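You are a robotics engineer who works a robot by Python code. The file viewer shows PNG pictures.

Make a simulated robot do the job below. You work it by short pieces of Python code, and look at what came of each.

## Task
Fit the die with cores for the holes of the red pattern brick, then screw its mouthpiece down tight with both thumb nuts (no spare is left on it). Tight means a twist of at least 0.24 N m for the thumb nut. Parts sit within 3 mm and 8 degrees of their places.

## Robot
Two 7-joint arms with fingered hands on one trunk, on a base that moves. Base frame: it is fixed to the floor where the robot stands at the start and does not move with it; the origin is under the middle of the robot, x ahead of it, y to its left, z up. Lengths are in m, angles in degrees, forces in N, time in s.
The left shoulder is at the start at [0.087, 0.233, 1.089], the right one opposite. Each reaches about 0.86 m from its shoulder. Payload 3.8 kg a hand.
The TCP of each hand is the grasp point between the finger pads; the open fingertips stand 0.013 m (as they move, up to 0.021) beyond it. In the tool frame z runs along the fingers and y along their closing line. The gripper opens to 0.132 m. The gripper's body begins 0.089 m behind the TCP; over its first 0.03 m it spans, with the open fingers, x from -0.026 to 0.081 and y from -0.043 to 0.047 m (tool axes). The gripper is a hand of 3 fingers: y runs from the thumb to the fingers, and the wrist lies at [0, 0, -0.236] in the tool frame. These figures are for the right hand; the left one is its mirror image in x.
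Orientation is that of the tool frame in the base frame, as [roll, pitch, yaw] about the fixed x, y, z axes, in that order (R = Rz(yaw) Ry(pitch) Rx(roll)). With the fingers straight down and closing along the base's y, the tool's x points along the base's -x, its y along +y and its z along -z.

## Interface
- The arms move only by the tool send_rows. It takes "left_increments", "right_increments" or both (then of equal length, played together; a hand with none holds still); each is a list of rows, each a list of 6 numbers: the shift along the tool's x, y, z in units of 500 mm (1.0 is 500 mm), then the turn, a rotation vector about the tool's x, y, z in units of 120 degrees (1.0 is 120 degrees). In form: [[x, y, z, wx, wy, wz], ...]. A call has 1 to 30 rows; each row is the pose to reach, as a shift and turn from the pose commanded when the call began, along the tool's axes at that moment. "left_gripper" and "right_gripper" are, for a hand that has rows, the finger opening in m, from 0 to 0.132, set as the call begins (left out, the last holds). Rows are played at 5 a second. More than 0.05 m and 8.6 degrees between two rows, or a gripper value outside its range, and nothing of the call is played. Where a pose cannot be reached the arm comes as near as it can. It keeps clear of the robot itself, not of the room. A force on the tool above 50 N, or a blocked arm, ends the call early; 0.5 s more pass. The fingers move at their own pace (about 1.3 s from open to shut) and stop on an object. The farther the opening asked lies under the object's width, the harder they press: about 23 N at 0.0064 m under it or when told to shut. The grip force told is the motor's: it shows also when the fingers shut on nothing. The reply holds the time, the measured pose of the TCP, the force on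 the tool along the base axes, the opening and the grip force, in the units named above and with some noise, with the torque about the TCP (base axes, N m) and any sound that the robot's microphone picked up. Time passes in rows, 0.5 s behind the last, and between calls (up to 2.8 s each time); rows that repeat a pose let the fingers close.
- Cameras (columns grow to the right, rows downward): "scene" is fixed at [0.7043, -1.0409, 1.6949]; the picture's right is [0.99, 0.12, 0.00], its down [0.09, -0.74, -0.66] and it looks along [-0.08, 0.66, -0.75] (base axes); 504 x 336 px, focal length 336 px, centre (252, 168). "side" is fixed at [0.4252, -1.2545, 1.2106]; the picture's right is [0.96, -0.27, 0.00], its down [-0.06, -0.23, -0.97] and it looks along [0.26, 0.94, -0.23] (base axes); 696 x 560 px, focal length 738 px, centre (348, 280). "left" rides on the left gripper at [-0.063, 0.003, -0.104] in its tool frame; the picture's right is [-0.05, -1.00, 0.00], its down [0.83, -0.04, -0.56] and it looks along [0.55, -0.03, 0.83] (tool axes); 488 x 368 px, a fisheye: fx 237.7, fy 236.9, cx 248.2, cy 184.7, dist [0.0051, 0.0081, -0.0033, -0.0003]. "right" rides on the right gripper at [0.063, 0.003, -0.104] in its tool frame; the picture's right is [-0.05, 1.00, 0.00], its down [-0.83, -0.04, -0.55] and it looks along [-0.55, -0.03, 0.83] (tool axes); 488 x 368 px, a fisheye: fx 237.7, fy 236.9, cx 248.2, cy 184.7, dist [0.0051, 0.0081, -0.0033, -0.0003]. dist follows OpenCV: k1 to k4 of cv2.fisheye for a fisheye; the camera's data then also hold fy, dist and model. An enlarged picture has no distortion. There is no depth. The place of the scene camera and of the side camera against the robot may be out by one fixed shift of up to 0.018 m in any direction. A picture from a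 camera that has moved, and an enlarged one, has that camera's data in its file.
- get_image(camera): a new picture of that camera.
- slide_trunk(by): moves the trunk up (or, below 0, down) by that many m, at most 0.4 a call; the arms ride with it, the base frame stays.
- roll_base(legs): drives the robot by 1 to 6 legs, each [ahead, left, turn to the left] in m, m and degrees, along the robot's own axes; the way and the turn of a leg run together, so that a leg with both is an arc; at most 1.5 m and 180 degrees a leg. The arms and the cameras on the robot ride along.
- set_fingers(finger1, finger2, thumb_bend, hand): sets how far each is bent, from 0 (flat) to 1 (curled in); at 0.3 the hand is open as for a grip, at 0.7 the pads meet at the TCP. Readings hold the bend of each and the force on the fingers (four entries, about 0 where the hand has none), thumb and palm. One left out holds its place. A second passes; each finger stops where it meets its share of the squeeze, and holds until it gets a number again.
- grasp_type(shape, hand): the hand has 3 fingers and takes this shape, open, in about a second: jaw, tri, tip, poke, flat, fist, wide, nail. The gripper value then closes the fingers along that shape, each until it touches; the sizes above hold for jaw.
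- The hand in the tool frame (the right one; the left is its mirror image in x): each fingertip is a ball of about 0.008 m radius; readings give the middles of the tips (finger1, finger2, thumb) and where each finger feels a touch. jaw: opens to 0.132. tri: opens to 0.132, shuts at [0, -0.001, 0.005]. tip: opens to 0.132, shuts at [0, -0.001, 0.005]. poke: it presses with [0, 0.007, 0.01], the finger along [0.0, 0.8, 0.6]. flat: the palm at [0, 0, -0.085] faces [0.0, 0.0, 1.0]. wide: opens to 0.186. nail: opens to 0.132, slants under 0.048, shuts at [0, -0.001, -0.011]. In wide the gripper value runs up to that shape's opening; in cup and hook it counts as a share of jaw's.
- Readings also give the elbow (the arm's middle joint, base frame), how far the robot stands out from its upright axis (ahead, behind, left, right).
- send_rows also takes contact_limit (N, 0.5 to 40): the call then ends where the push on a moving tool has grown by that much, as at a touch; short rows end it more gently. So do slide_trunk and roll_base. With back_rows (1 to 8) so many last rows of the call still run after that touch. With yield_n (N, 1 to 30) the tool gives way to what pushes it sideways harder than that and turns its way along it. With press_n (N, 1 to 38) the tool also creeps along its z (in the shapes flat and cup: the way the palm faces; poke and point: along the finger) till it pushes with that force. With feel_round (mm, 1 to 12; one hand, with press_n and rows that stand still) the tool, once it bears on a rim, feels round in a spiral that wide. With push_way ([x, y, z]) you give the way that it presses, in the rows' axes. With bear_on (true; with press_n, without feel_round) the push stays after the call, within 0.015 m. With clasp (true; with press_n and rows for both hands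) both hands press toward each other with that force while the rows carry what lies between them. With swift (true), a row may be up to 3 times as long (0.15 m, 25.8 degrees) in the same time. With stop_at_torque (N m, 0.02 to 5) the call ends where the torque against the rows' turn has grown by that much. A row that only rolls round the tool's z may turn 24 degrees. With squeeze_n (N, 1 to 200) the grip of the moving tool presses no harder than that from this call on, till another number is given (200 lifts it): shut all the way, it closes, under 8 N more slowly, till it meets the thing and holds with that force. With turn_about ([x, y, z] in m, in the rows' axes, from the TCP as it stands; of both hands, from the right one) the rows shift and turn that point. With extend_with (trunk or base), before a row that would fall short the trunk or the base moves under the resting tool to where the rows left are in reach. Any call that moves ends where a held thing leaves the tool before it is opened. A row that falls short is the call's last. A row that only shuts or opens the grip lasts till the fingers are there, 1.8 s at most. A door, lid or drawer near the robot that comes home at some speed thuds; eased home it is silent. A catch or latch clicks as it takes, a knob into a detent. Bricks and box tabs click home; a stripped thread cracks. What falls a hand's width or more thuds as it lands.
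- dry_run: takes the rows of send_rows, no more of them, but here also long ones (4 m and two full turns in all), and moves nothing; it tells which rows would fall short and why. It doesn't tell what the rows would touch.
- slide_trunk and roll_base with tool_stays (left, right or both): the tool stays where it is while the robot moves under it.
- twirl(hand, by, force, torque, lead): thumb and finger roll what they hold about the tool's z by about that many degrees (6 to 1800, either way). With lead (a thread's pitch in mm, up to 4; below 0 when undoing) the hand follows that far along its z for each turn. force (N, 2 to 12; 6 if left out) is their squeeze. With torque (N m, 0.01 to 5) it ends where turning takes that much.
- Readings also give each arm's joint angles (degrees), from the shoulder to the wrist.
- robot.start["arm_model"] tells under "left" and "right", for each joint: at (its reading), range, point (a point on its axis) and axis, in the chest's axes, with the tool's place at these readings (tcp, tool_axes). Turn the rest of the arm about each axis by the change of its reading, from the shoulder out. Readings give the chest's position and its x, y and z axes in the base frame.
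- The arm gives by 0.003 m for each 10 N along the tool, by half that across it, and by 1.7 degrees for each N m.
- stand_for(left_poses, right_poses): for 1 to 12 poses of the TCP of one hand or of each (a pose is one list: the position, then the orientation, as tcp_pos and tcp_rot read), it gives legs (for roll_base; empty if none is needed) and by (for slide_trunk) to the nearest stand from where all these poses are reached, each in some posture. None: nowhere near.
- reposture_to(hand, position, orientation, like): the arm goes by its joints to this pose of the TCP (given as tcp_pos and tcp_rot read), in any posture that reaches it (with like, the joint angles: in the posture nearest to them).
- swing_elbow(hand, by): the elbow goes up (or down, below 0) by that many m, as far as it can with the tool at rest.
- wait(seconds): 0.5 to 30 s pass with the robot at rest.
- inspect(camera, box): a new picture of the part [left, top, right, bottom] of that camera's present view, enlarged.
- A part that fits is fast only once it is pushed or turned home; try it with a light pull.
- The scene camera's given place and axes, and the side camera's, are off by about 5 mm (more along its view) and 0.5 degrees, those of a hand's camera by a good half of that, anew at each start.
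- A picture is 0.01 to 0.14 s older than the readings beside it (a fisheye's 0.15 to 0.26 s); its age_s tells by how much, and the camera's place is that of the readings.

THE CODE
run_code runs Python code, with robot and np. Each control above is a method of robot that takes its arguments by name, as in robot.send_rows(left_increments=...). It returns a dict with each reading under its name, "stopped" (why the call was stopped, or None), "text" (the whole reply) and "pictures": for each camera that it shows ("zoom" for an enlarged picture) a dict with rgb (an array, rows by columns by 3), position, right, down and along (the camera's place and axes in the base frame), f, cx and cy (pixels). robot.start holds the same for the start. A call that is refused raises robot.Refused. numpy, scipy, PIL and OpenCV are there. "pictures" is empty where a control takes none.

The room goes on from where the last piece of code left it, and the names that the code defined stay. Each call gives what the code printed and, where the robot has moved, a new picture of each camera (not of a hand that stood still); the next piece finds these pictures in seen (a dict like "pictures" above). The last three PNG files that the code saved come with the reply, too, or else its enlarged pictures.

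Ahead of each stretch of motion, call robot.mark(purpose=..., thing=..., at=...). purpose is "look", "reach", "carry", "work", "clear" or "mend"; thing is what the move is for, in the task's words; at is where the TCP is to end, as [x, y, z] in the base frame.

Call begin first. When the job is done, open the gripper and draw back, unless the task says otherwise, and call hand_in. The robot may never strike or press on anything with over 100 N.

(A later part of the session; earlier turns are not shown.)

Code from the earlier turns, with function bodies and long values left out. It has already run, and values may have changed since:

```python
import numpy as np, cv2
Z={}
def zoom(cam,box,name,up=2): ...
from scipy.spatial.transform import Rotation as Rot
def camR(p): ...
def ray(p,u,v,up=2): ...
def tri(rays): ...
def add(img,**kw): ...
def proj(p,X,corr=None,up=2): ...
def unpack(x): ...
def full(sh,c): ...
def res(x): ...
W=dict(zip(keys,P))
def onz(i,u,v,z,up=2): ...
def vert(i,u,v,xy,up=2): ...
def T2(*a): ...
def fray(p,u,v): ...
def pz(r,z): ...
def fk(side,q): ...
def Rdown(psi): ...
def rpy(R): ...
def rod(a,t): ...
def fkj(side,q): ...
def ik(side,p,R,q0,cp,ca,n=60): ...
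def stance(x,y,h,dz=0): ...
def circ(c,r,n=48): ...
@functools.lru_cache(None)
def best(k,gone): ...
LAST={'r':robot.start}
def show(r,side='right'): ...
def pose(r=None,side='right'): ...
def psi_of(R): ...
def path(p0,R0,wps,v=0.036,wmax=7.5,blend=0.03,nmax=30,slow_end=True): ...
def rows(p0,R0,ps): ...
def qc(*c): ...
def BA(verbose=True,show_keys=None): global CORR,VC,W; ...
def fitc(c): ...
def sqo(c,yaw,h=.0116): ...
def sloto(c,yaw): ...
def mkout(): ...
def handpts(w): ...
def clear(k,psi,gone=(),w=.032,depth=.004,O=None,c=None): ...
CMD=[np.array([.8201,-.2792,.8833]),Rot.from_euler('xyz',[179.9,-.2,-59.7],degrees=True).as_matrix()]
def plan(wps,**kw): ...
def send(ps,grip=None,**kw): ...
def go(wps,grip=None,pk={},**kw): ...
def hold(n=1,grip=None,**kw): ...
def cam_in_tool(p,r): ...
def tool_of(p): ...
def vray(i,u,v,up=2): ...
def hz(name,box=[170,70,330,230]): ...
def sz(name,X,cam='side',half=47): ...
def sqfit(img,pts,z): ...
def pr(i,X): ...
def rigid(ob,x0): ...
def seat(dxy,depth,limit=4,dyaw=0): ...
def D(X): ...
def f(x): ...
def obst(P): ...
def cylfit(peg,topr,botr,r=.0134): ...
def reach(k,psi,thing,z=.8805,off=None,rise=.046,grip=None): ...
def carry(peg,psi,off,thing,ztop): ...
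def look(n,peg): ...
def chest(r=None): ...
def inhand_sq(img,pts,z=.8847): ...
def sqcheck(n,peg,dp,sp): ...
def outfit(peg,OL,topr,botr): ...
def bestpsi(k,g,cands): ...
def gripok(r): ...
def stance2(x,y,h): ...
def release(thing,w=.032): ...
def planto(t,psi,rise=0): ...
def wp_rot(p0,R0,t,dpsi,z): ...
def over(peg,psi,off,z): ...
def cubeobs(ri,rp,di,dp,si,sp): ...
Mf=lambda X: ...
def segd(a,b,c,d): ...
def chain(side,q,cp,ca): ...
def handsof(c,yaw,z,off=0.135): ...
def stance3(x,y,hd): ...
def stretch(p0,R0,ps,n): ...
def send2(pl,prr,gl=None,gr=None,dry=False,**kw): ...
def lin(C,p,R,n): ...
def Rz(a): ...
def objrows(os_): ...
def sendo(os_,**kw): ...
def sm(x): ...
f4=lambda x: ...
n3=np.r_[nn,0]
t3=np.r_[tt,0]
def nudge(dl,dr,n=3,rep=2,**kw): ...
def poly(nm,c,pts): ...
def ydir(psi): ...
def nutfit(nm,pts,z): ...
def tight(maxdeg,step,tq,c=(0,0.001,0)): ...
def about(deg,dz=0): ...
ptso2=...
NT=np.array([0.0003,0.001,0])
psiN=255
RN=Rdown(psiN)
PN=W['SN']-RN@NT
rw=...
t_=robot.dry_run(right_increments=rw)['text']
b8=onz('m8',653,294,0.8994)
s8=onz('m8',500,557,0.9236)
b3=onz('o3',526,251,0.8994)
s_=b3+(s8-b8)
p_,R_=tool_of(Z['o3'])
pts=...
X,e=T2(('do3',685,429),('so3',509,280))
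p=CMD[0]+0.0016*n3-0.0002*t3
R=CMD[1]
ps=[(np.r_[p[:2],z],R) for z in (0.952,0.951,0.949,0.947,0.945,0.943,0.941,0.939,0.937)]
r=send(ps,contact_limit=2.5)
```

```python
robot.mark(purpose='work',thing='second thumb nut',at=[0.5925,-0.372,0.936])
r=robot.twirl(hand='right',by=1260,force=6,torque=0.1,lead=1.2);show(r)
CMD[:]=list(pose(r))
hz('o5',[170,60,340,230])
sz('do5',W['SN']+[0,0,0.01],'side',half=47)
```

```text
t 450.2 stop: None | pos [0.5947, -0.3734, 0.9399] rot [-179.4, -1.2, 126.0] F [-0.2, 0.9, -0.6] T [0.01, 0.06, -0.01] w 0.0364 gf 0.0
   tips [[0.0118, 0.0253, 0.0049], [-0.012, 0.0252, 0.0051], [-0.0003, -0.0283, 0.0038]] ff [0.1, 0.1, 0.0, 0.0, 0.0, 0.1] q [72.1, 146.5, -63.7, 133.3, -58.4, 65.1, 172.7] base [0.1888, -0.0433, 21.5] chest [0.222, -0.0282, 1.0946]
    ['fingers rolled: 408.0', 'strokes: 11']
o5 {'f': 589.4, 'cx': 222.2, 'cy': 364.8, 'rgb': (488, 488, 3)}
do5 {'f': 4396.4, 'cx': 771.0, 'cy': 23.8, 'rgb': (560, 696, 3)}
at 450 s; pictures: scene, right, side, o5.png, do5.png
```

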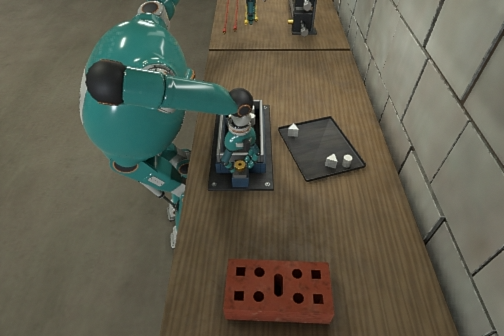

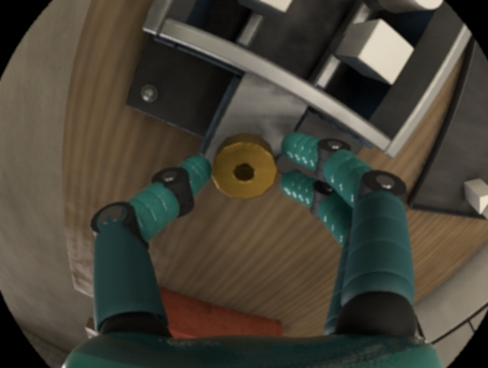

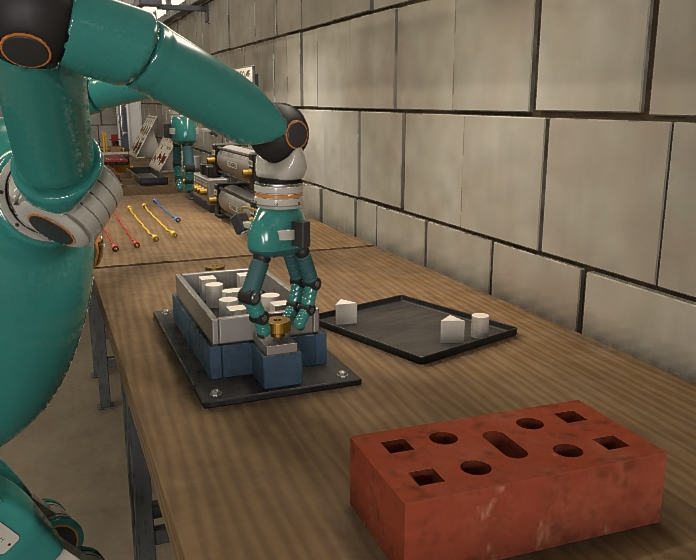

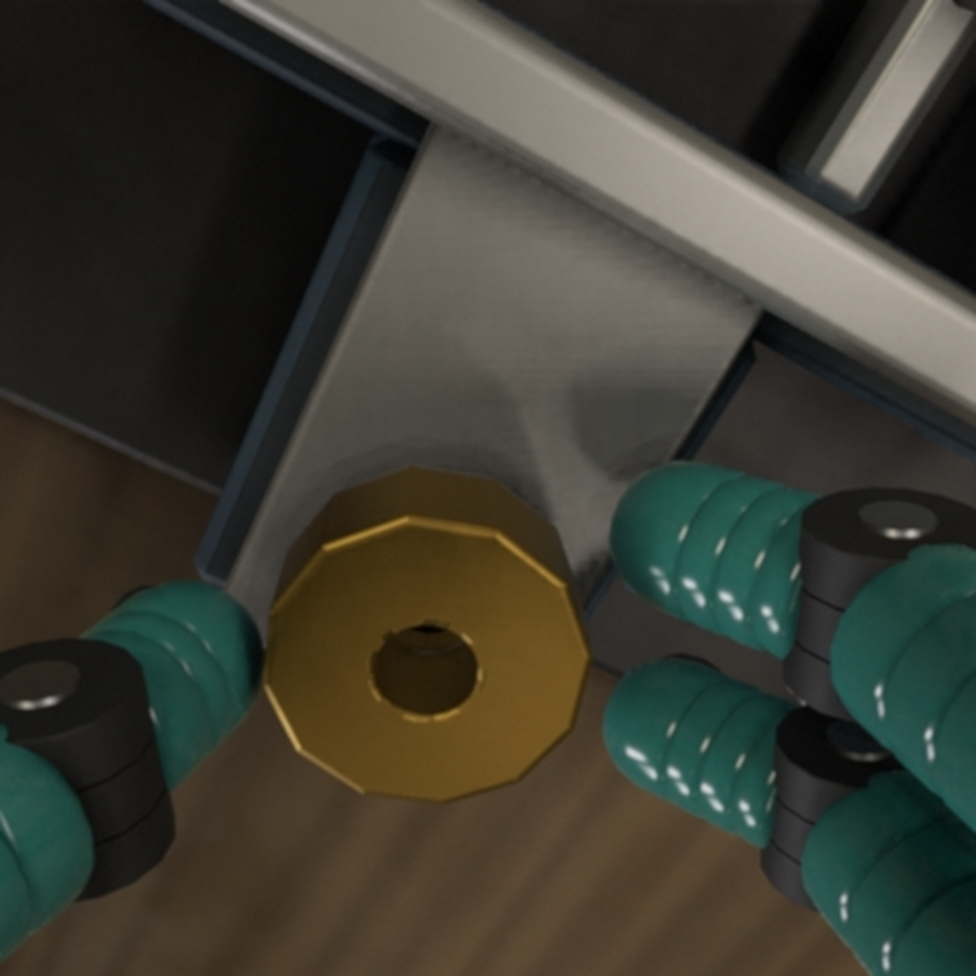

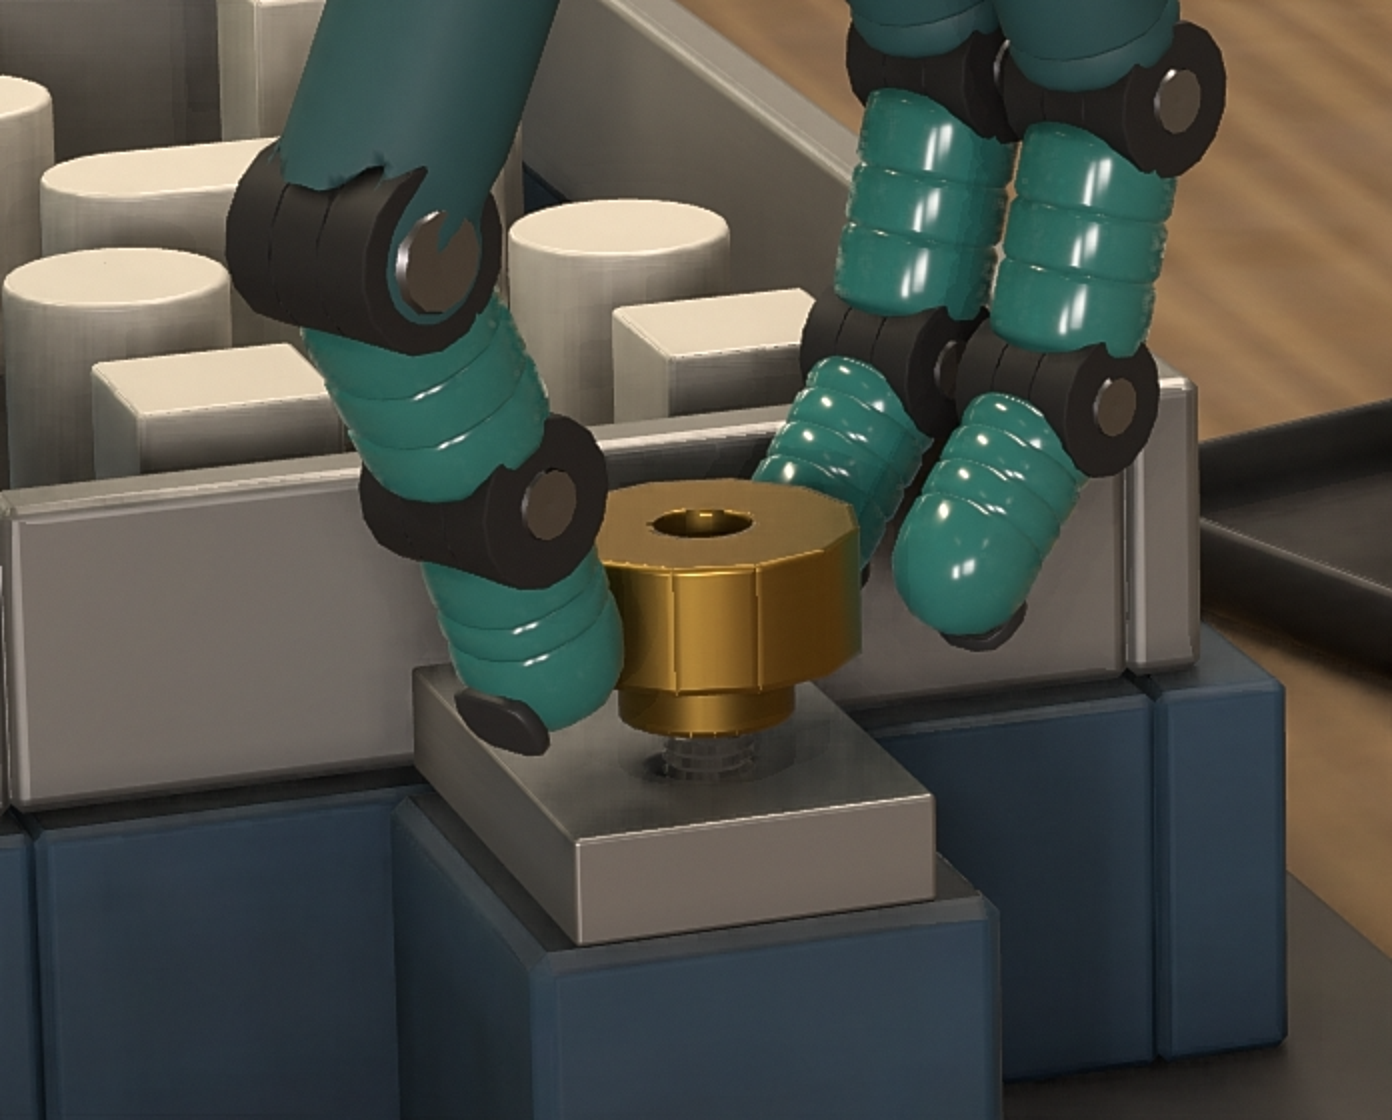

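```python
import re,ast
def cmdpose():
    def tips(row):
        t=robot.dry_run(right_increments=[row])['text'];return np.array(ast.literal_eval(re.search(r'\(base frame\): (\[\[.*?\]\])',t).group(1))).mean(0)
    z=tips([0,0,2,0,0,0])-tips([0,0,-2,0,0,0]);y=tips([0,2,0,0,0,0])-tips([0,-2,0,0,0,0])
    z/=np.linalg.norm(z);y-=z*(y@z);y/=np.linalg.norm(y);R=np.stack([np.cross(y,z),y,z],1)
    ft=np.array(LAST['r']['right_fingertips']).mean(0)
    ps_=[tips([a*.001,b*.001,c*.001,0,0,0])-R@(ft+np.array([a,b,c])*.0005) for a,b,c in[(0,0,0),(.7,.3,.5),(-.6,.9,1.1),(1.3,-.5,-.4)]]
    return np.mean(ps_,0),R
pc,Rc=cmdpose();print(pc,rpy(Rc),pose()[0],rpy(pose()[1]))
pts=[(409,519),(494,531),(560,580),(590,654),(575,725),(519,779),(441,801),(362,794),(297,751),(265,684),(273,610),(323,548)]
p_,R_=tool_of(Z['o5'])
for dz in (0.0,0.002,0.004):
    C,rad,an,ct=nutfit('o5',pts,p_[2]-dz);print(dz,C,round(rad*1000,2),round(an,1),f4(ct))
```

```text
[ 0.5931 -0.3728  0.9403] [-179.69912588229064, -0.7924086482181825, 125.69664839720726] [ 0.5947 -0.3734  0.9399] [-179.39999999999998, -1.1999999999999762, 126.0]
0.0 [ 0.5908 -0.3716  0.94  ] 16.61 24.2 [ 3.1 -1.9  0.1]
0.002 [ 0.5914 -0.3725  0.938 ] 16.93 24.2 [ 1.9 -2.   2.1]
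0.004 [ 0.5919 -0.3735  0.936 ] 17.25 24.2 [ 0.8 -2.1  4. ]
at 450 s; pictures: scene, side
```

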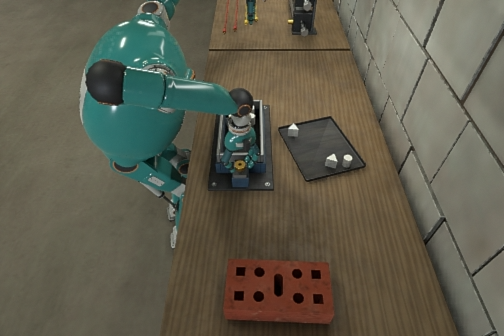

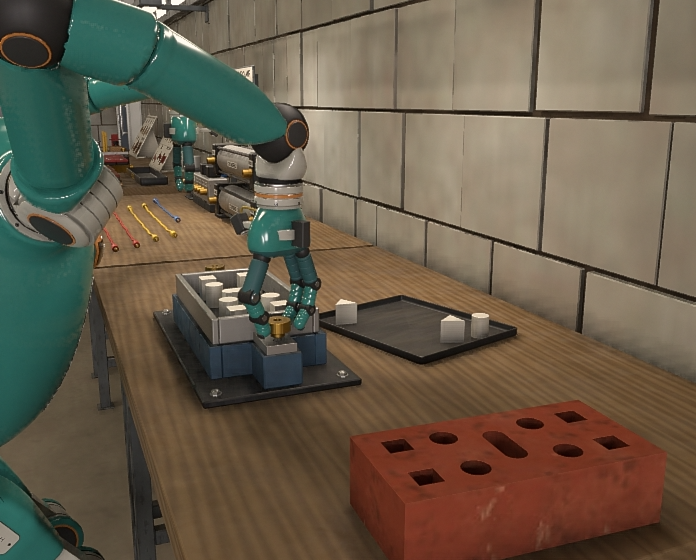

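```python
CMD[:]=[pc,Rc];AX=np.array([0.5918,-0.3723])
def rollrows(a,b,z,first=7.0):
    sg=np.sign(b-a);tot=abs(b-a)
    mid=tot-first-16-12;n=int(np.ceil(mid/23.5));st=[first,16]+[mid/n]*n+[12]
    return [(np.r_[AX,z],Rdown(a+sg*s)) for s in np.cumsum(st)]
ps=rollrows(35.7,354.2,0.9425)
print(len(ps),robot.dry_run(right_increments=rows(CMD[0],CMD[1],ps))['text'])
```

```text
16 right hand would fall short: row 10, 11, 12, 13, 14, 15, 16 (row 10: joint 2, 7 at its end (1 is at the shoulder); short by 0.001 m and 164.0 degrees; another posture of the arm reaches the last pose; with extend_with the robot looks for a place from which the rows are in reach)
right fingertips at the last pose, as now bent (base frame): [[0.618, -0.363, 0.938], [0.616, -0.387, 0.938], [0.564, -0.37, 0.939]]
at 450 s; pictures: scene, side
```

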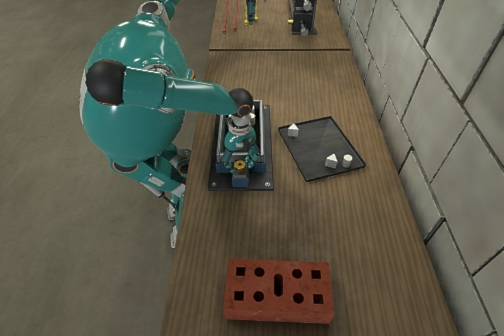

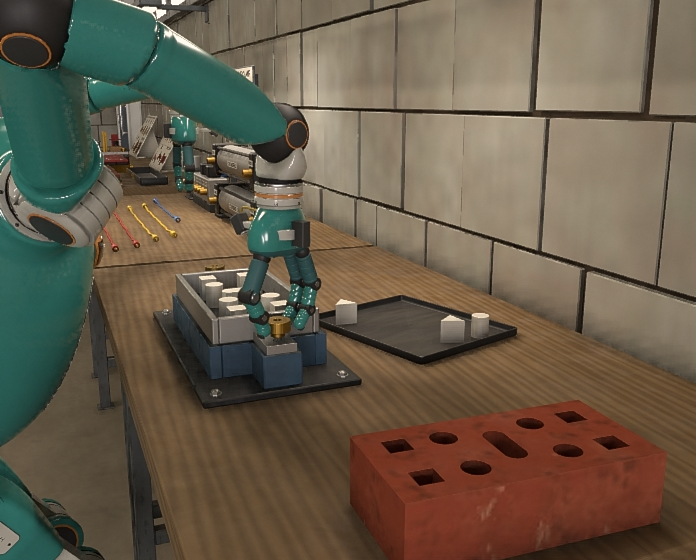

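```python
def rows(p0,R0,ps):
    out=[];prev=np.zeros(3)
    for p,R in ps:
        v=Rot.from_matrix(R0.T@R).as_rotvec();n_=np.linalg.norm(v)
        if n_>1e-6:
            alt=v*(n_-2*np.pi)/n_
            if np.linalg.norm(alt-prev)<np.linalg.norm(v-prev):v=alt
        prev=v;out.append(np.r_[R0.T@(p-p0)/.5,np.degrees(v)/120].tolist())
    return out
rw=rows(CMD[0],CMD[1],ps);print(np.round(rw,3)[[0,1,8,9,10,-1]])
print(robot.dry_run(right_increments=rw)['text'])
ps_b=ps+rollrows(354.2,54.2,0.9425)[:14]
print(robot.dry_run(right_increments=rows(CMD[0],CMD[1],ps_b))['text'])
```

```text
[[ 0.002 -0.002 -0.004 -0.002 -0.007 -0.058]
 [ 0.002 -0.002 -0.004 -0.001 -0.007 -0.192]
 [ 0.002 -0.002 -0.004  0.01  -0.004 -1.464]
 [ 0.002 -0.002 -0.004  0.012 -0.003 -1.645]
 [ 0.002 -0.002 -0.004  0.014 -0.    -1.827]
 [ 0.002 -0.002 -0.004  0.037  0.041 -2.654]]
every row is in reach
right fingertips at the last pose, as now bent (base frame): [[0.619, -0.363, 0.938], [0.616, -0.387, 0.938], [0.564, -0.37, 0.939]]
every row is in reach
right fingertips at the last pose, as now bent (base frame): [[0.591, -0.344, 0.938], [0.613, -0.354, 0.938], [0.58, -0.398, 0.939]]
at 450 s; pictures: scene, side
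```

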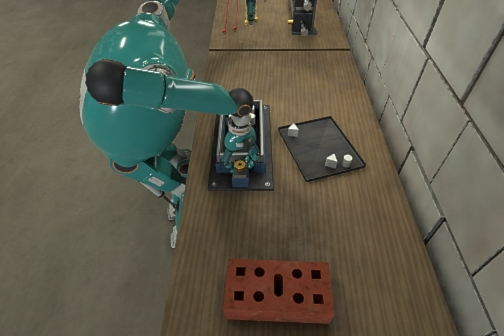

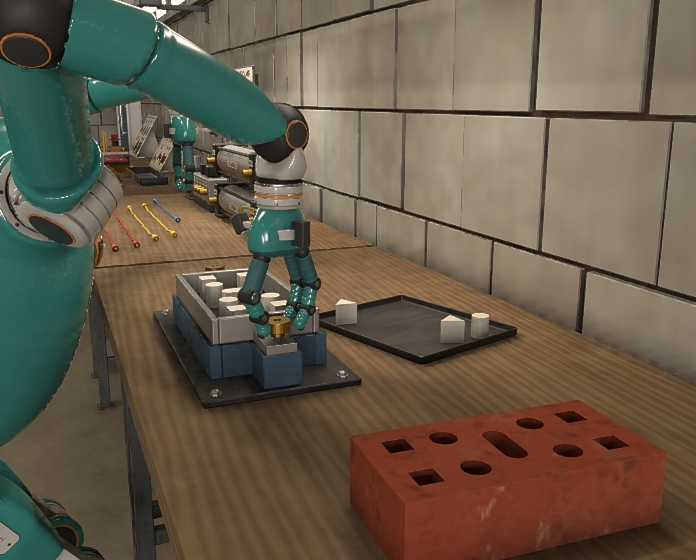

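```python
r=send(ps)
hz('o6',[170,60,340,230])
if not r['stopped'] and max(r['right_finger forces'])<1:
    fw=[tuple(CMD)]*4+rollrows(354.2,54.2,0.9420)
    r=send(fw,0.022,squeeze_n=8,stop_at_torque=0.15);print(r.get('right_touch'))
    hz('o7',[170,60,340,230])
sz('do7',W['SN']+[0,0,0.01],'side',half=47)
```

```text
t 453.7 stop: None | pos [0.5909, -0.3727, 0.9428] rot [179.9, -0.1, 84.2] F [0.1, -0.1, 0.0] T [-0.02, 0.0, -0.01] w 0.0364 gf 0.0
   tips [[0.0118, 0.0253, 0.0049], [-0.012, 0.0252, 0.0051], [-0.0003, -0.0283, 0.0038]] ff [0.0, 0.0, 0.0, 0.1, 0.1, 0.0] q [114.7, 141.5, -87.4, 135.7, -73.2, 87.7, -134.1] base [0.1889, -0.0433, 21.5] chest [0.2219, -0.0282, 1.0946]
    ["right joints allow a turn about the tool's z of: [310.0, -40.0]"]
   err mm [-0.9 -0.4  0.3] deg [ 0.09 -0.11 -0.  ]
o6 {'f': 589.4, 'cx': 222.2, 'cy': 364.8, 'rgb': (488, 488, 3)}
t 458.3 stop: None | pos [0.5922, -0.3738, 0.9418] rot [180.0, 0.1, 144.1] F [0.9, -1.4, -0.2] T [-0.03, 0.01, 0.01] w 0.0254 gf 7.9
   tips [[0.0118, 0.0204, 0.0043], [-0.0121, 0.0205, 0.0054], [0.0006, -0.0224, 0.0034]] ff [4.1, 2.6, 0.1, 0.1, 7.2, 0.0] q [79.0, 145.8, -67.0, 135.1, -62.5, 68.2, 158.1] base [0.1888, -0.0433, 21.5] chest [0.2223, -0.0292, 1.0943]
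    ["right joints allow a turn about the tool's z of: [10.0, -340.0]"]
   err mm [ 0.4 -1.5 -0.2] deg [-0.06 -0.08 -0.1 ]
[[0.0091, 0.0151, 0.0058], [-0.0079, 0.0155, 0.005], [0.0015, -0.0154, 0.0037]]
o7 {'f': 589.4, 'cx': 222.2, 'cy': 364.8, 'rgb': (488, 488, 3)}
do7 {'f': 4396.4, 'cx': 771.0, 'cy': 23.8, 'rgb': (560, 696, 3)}
at 458 s; pictures: scene, right, side, o6.png, o7.png, do7.png
```

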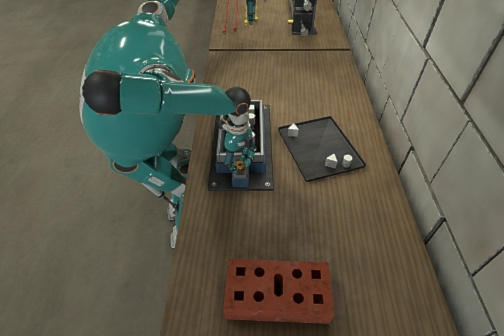

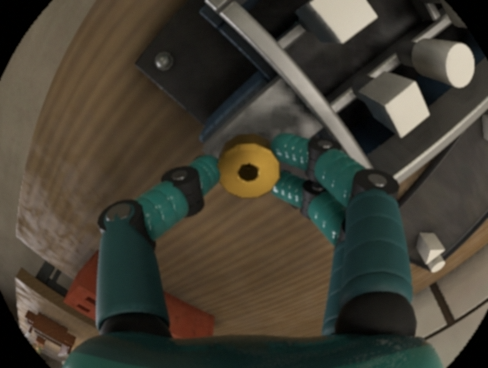

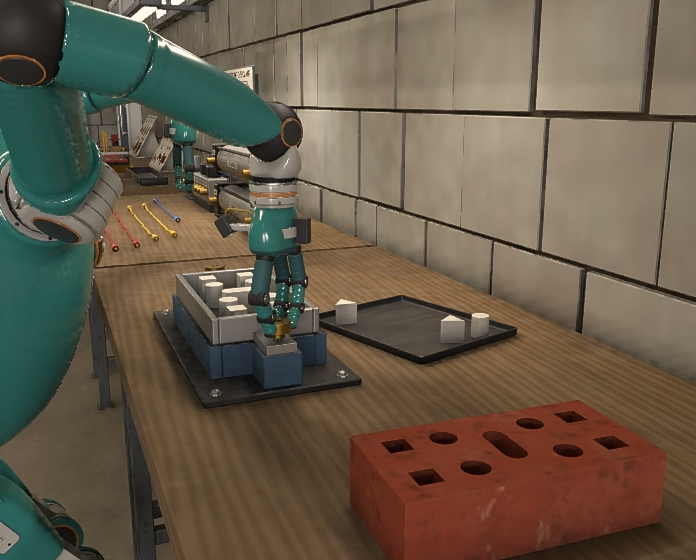

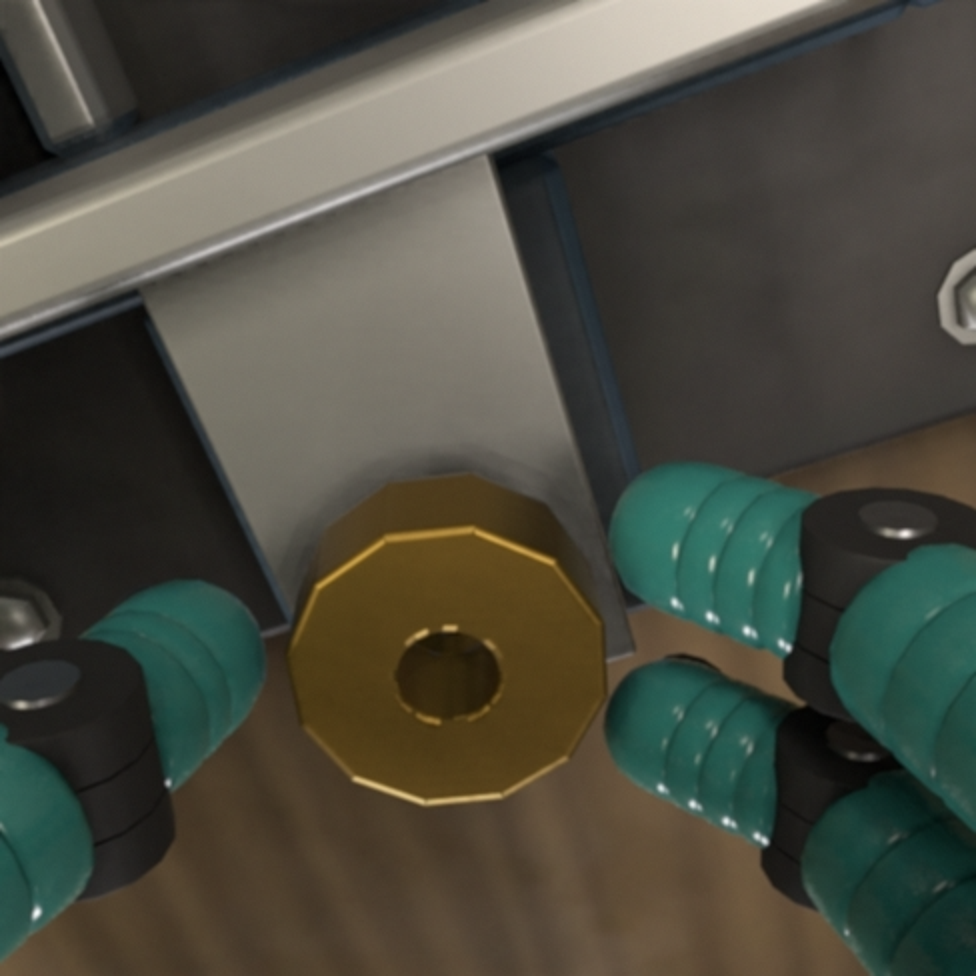

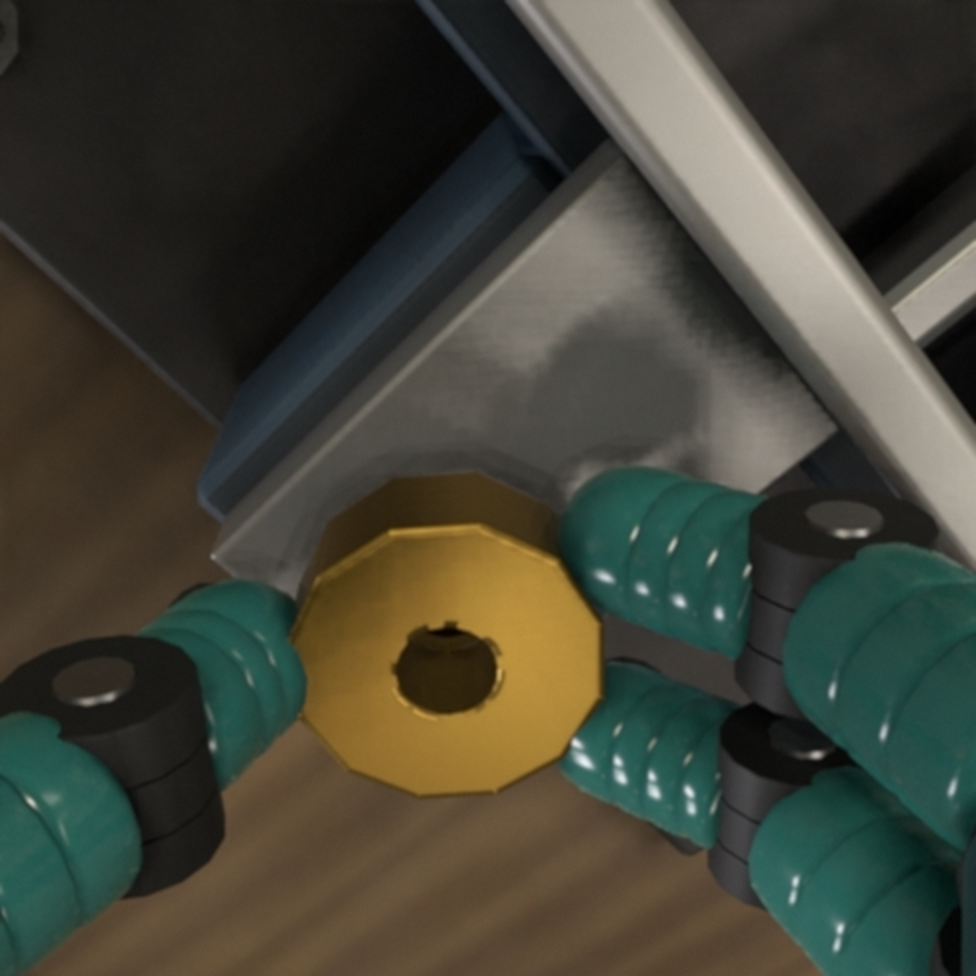

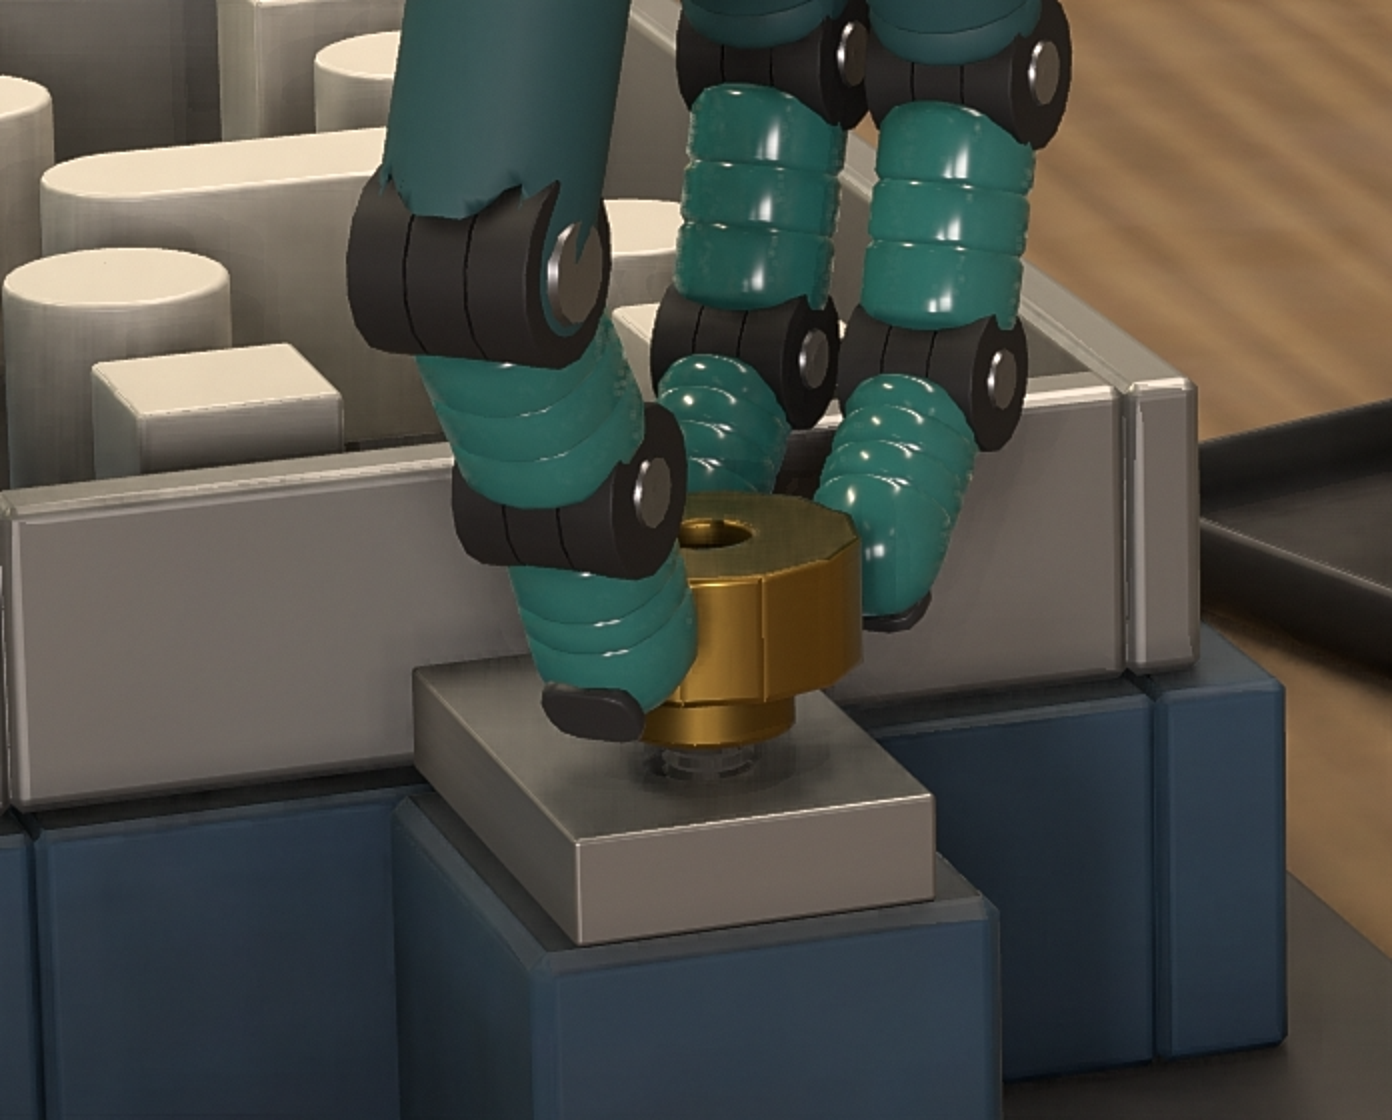

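```python
def stroke(a,b,z,zb=None):
    cur=stroke.psi;zb=CMD[0][2] if zb is None else zb
    r=send([(np.r_[AX,zb],CMD[1])]*2+rollrows(cur,a,zb),0.035)
    if r['stopped'] or max(r['right_finger forces'])>1:return r,False
    r=send([(np.r_[AX,z],CMD[1])]*4+rollrows(a,b,z),0.022,stop_at_torque=0.15);stroke.psi=b
    return r,not r['stopped']
stroke.psi=54.2
r,ok=stroke(384.2,54.2,0.9408)
if ok:r,ok=stroke(384.2,54.2,0.9396)
hz('o8',[170,60,340,230])
sz('do8',W['SN']+[0,0,0.01],'side',half=47)
```

```text
t 463.1 stop: None | pos [0.5927, -0.3728, 0.9428] rot [179.9, 0.0, 114.0] F [0.8, 0.1, -0.8] T [0.03, 0.04, 0.01] w 0.0333 gf 0.0
   tips [[0.0124, 0.0251, 0.0059], [-0.0129, 0.0244, 0.0048], [-0.0003, -0.0256, 0.0049]] ff [0.1, 0.1, 0.0, 0.1, 0.0, 0.0] q [117.9, 141.4, -89.8, 135.6, -74.2, 89.2, -163.5] base [0.1888, -0.0433, 21.5] chest [0.2222, -0.0287, 1.0942]
    ["right joints allow a turn about the tool's z of: [340.0, -10.0]"]
   err mm [ 0.9 -0.5  0.8] deg [ 0.04 -0.09 -0.2 ]
t 467.8 stop: None | pos [0.5917, -0.373, 0.9397] rot [-179.8, -0.1, 144.4] F [0.6, -2.3, -0.9] T [-0.02, -0.02, 0.04] w 0.0262 gf 7.9
   tips [[0.0119, 0.0197, 0.0049], [-0.0117, 0.0208, 0.0048], [-0.0003, -0.0218, 0.0038]] ff [3.2, 3.9, 0.1, 0.0, 7.1, 0.0] q [79.8, 145.5, -67.4, 135.0, -62.6, 68.8, 157.9] base [0.1888, -0.0433, 21.5] chest [0.2217, -0.0283, 1.0928]
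    ["right joints allow a turn about the tool's z of: [10.0, -340.0]"]
   err mm [-0.1 -0.7 -1.1] deg [-0.1  0.2  0.2]
t 472.4 stop: None | pos [0.5908, -0.373, 0.942] rot [179.9, -0.1, 114.3] F [0.2, -1.0, 0.8] T [0.01, -0.01, -0.01] w 0.034 gf 0.0
   tips [[0.0118, 0.0246, 0.0055], [-0.0117, 0.0252, 0.0051], [0.0002, -0.0271, 0.0052]] ff [0.1, 0.0, 0.1, 0.0, 0.0, 0.0] q [117.6, 141.4, -90.0, 135.7, -74.4, 88.8, -163.9] base [0.1888, -0.0433, 21.5] chest [0.221, -0.0273, 1.0943]
    ["right joints allow a turn about the tool's z of: [340.0, -10.0]"]
   err mm [-1.  -0.7  1.2] deg [ 0.13 -0.05  0.1 ]
t 476.7 stop: None | pos [0.5912, -0.374, 0.9393] rot [-179.8, 0.0, 144.2] F [-0.6, 0.2, -0.2] T [-0.05, -0.01, 0.03] w 0.0272 gf 8.0
   tips [[0.0121, 0.0183, 0.0053], [-0.0113, 0.0214, 0.0052], [0.0001, -0.0217, 0.004]] ff [2.8, 3.2, 0.0, 0.1, 6.1, 0.0] q [79.7, 145.5, -67.7, 135.2, -63.0, 68.3, 158.3] base [0.1888, -0.0432, 21.5] chest [0.2215, -0.0283, 1.0928]
    ["right joints allow a turn about the tool's z of: [10.0, -340.0]"]
   err mm [-0.6 -1.7 -0.3] deg [-0.16  0.12 -0.  ]
o8 {'f': 589.4, 'cx': 222.2, 'cy': 364.8, 'rgb': (488, 488, 3)}
do8 {'f': 4396.4, 'cx': 771.0, 'cy': 23.8, 'rgb': (560, 696, 3)}
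at 477 s; pictures: scene, right, side, o8.png, do8.png
```

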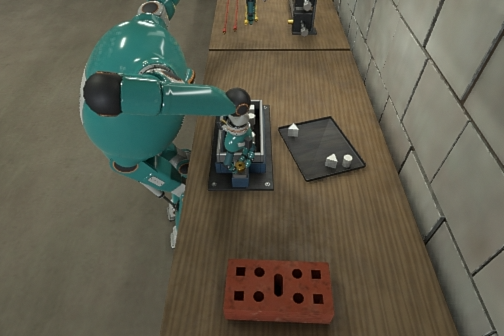

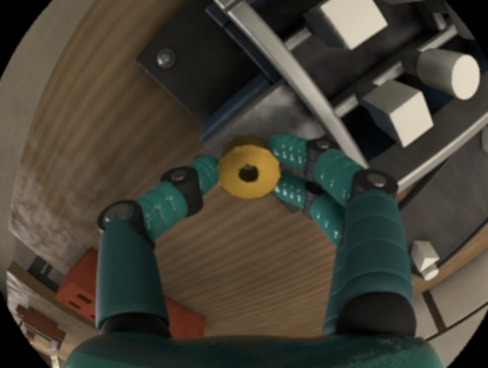

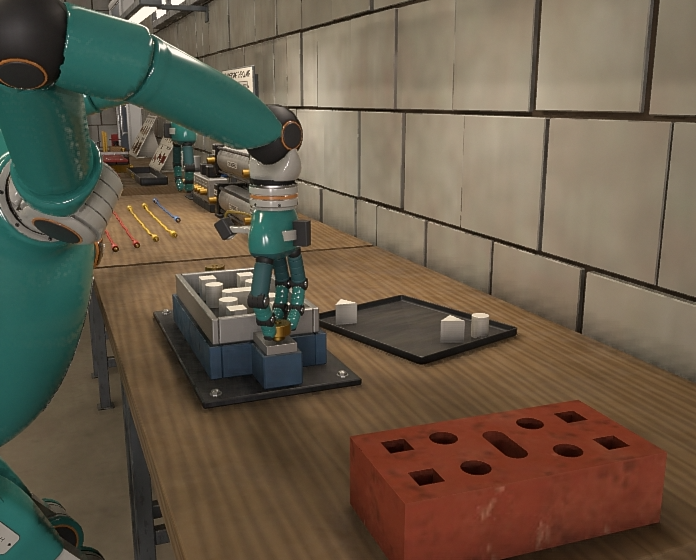

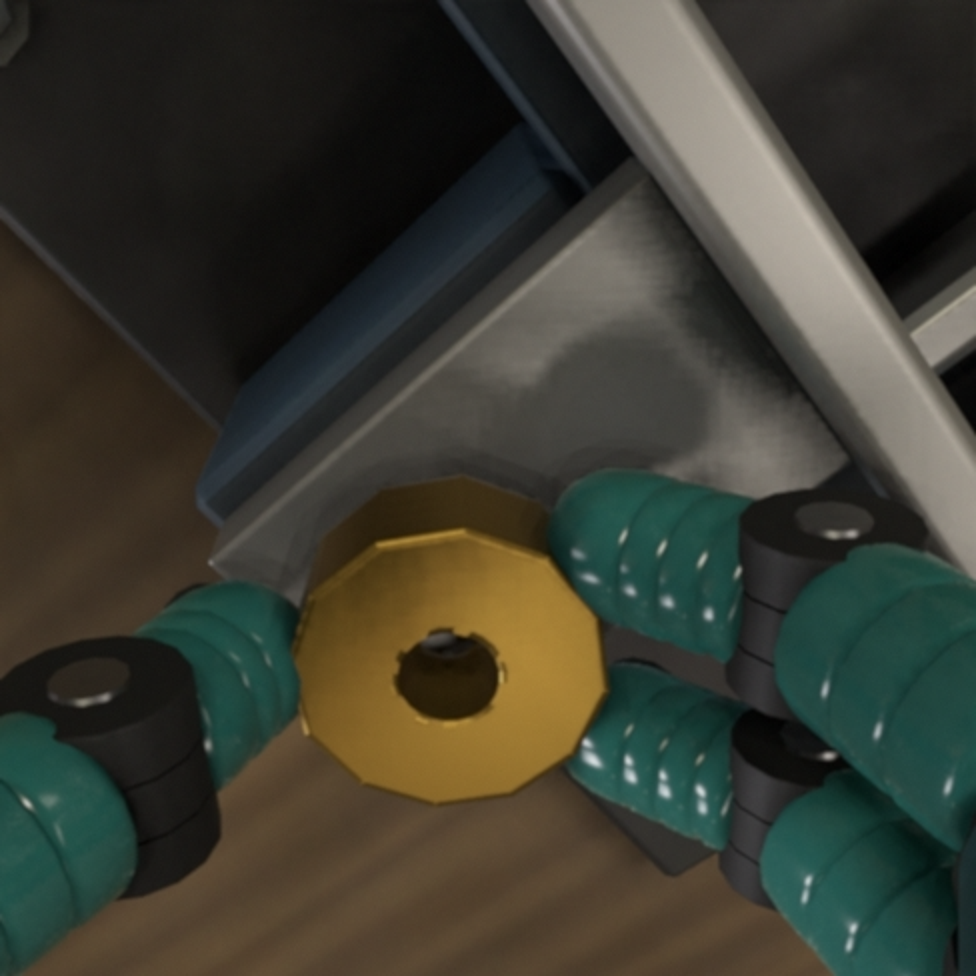

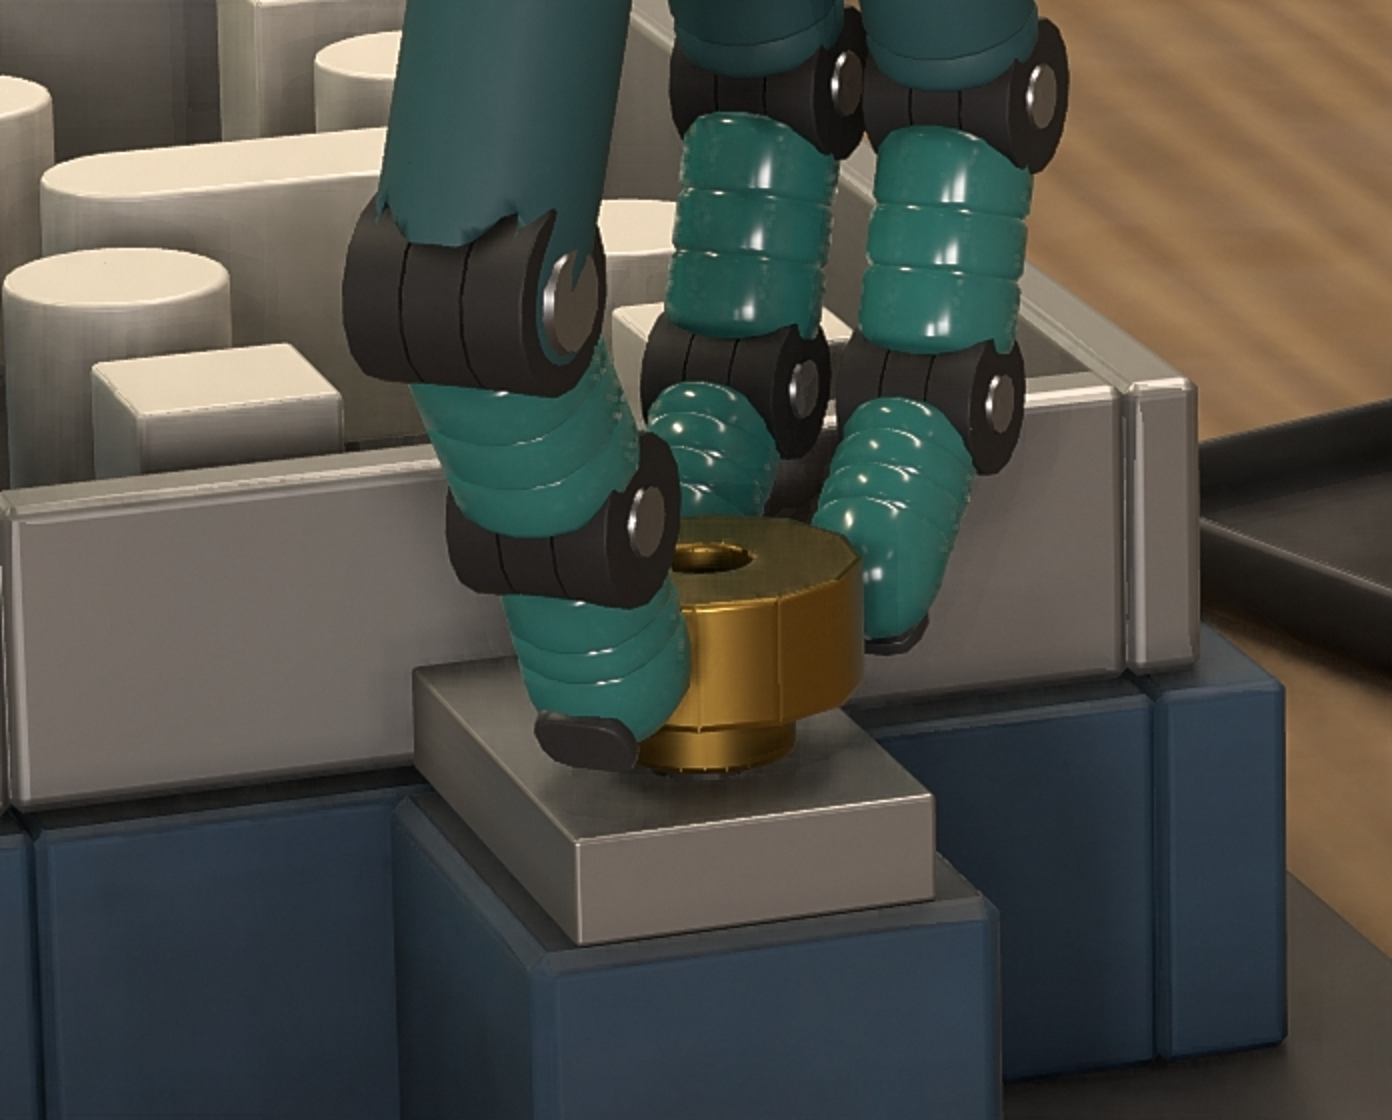

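```python
r,ok=stroke(386,48,0.9390,zb=0.9398)
hz('o9',[170,60,340,230])
sz('do9',W['SN']+[0,0,0.01],'side',half=47)
```

```text
t 481.3 stop: None | pos [0.5905, -0.3738, 0.9412] rot [179.9, 0.0, 115.9] F [-0.4, -0.3, 0.3] T [-0.01, -0.01, -0.01] w 0.0339 gf 0.0
   tips [[0.0129, 0.0248, 0.0052], [-0.0116, 0.0245, 0.0051], [-0.0002, -0.0257, 0.0048]] ff [0.0, 0.1, 0.1, 0.1, 0.0, 0.0] q [118.0, 141.4, -90.4, 135.8, -74.6, 88.8, -165.4] base [0.1888, -0.0433, 21.5] chest [0.2206, -0.0287, 1.0947]
    ["right joints allow a turn about the tool's z of: [340.0, 0.0]"]
   err mm [-1.3 -1.5  1.4] deg [ 0.04 -0.09 -0.1 ]
t 486.2 stop: None | pos [0.5912, -0.3724, 0.9392] rot [-179.9, 0.2, 137.8] F [0.6, -1.0, 0.4] T [0.01, 0.0, 0.0] w 0.0261 gf 7.8
   tips [[0.012, 0.0206, 0.0043], [-0.0122, 0.0202, 0.0049], [0.0002, -0.0227, 0.0038]] ff [3.3, 2.7, 0.0, 0.0, 6.9, 0.0] q [80.7, 145.2, -68.3, 135.4, -63.7, 68.8, 165.1] base [0.1888, -0.0433, 21.5] chest [0.2205, -0.0292, 1.0942]
    ["right joints allow a turn about the tool's z of: [10.0, -340.0]"]
   err mm [-0.6 -0.1  0.2] deg [-0.21 -0.08 -0.2 ]
o9 {'f': 589.4, 'cx': 222.2, 'cy': 364.8, 'rgb': (488, 488, 3)}
do9 {'f': 4396.4, 'cx': 771.0, 'cy': 23.8, 'rgb': (560, 696, 3)}
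at 486 s; pictures: scene, right, side, o9.png, do9.png
```

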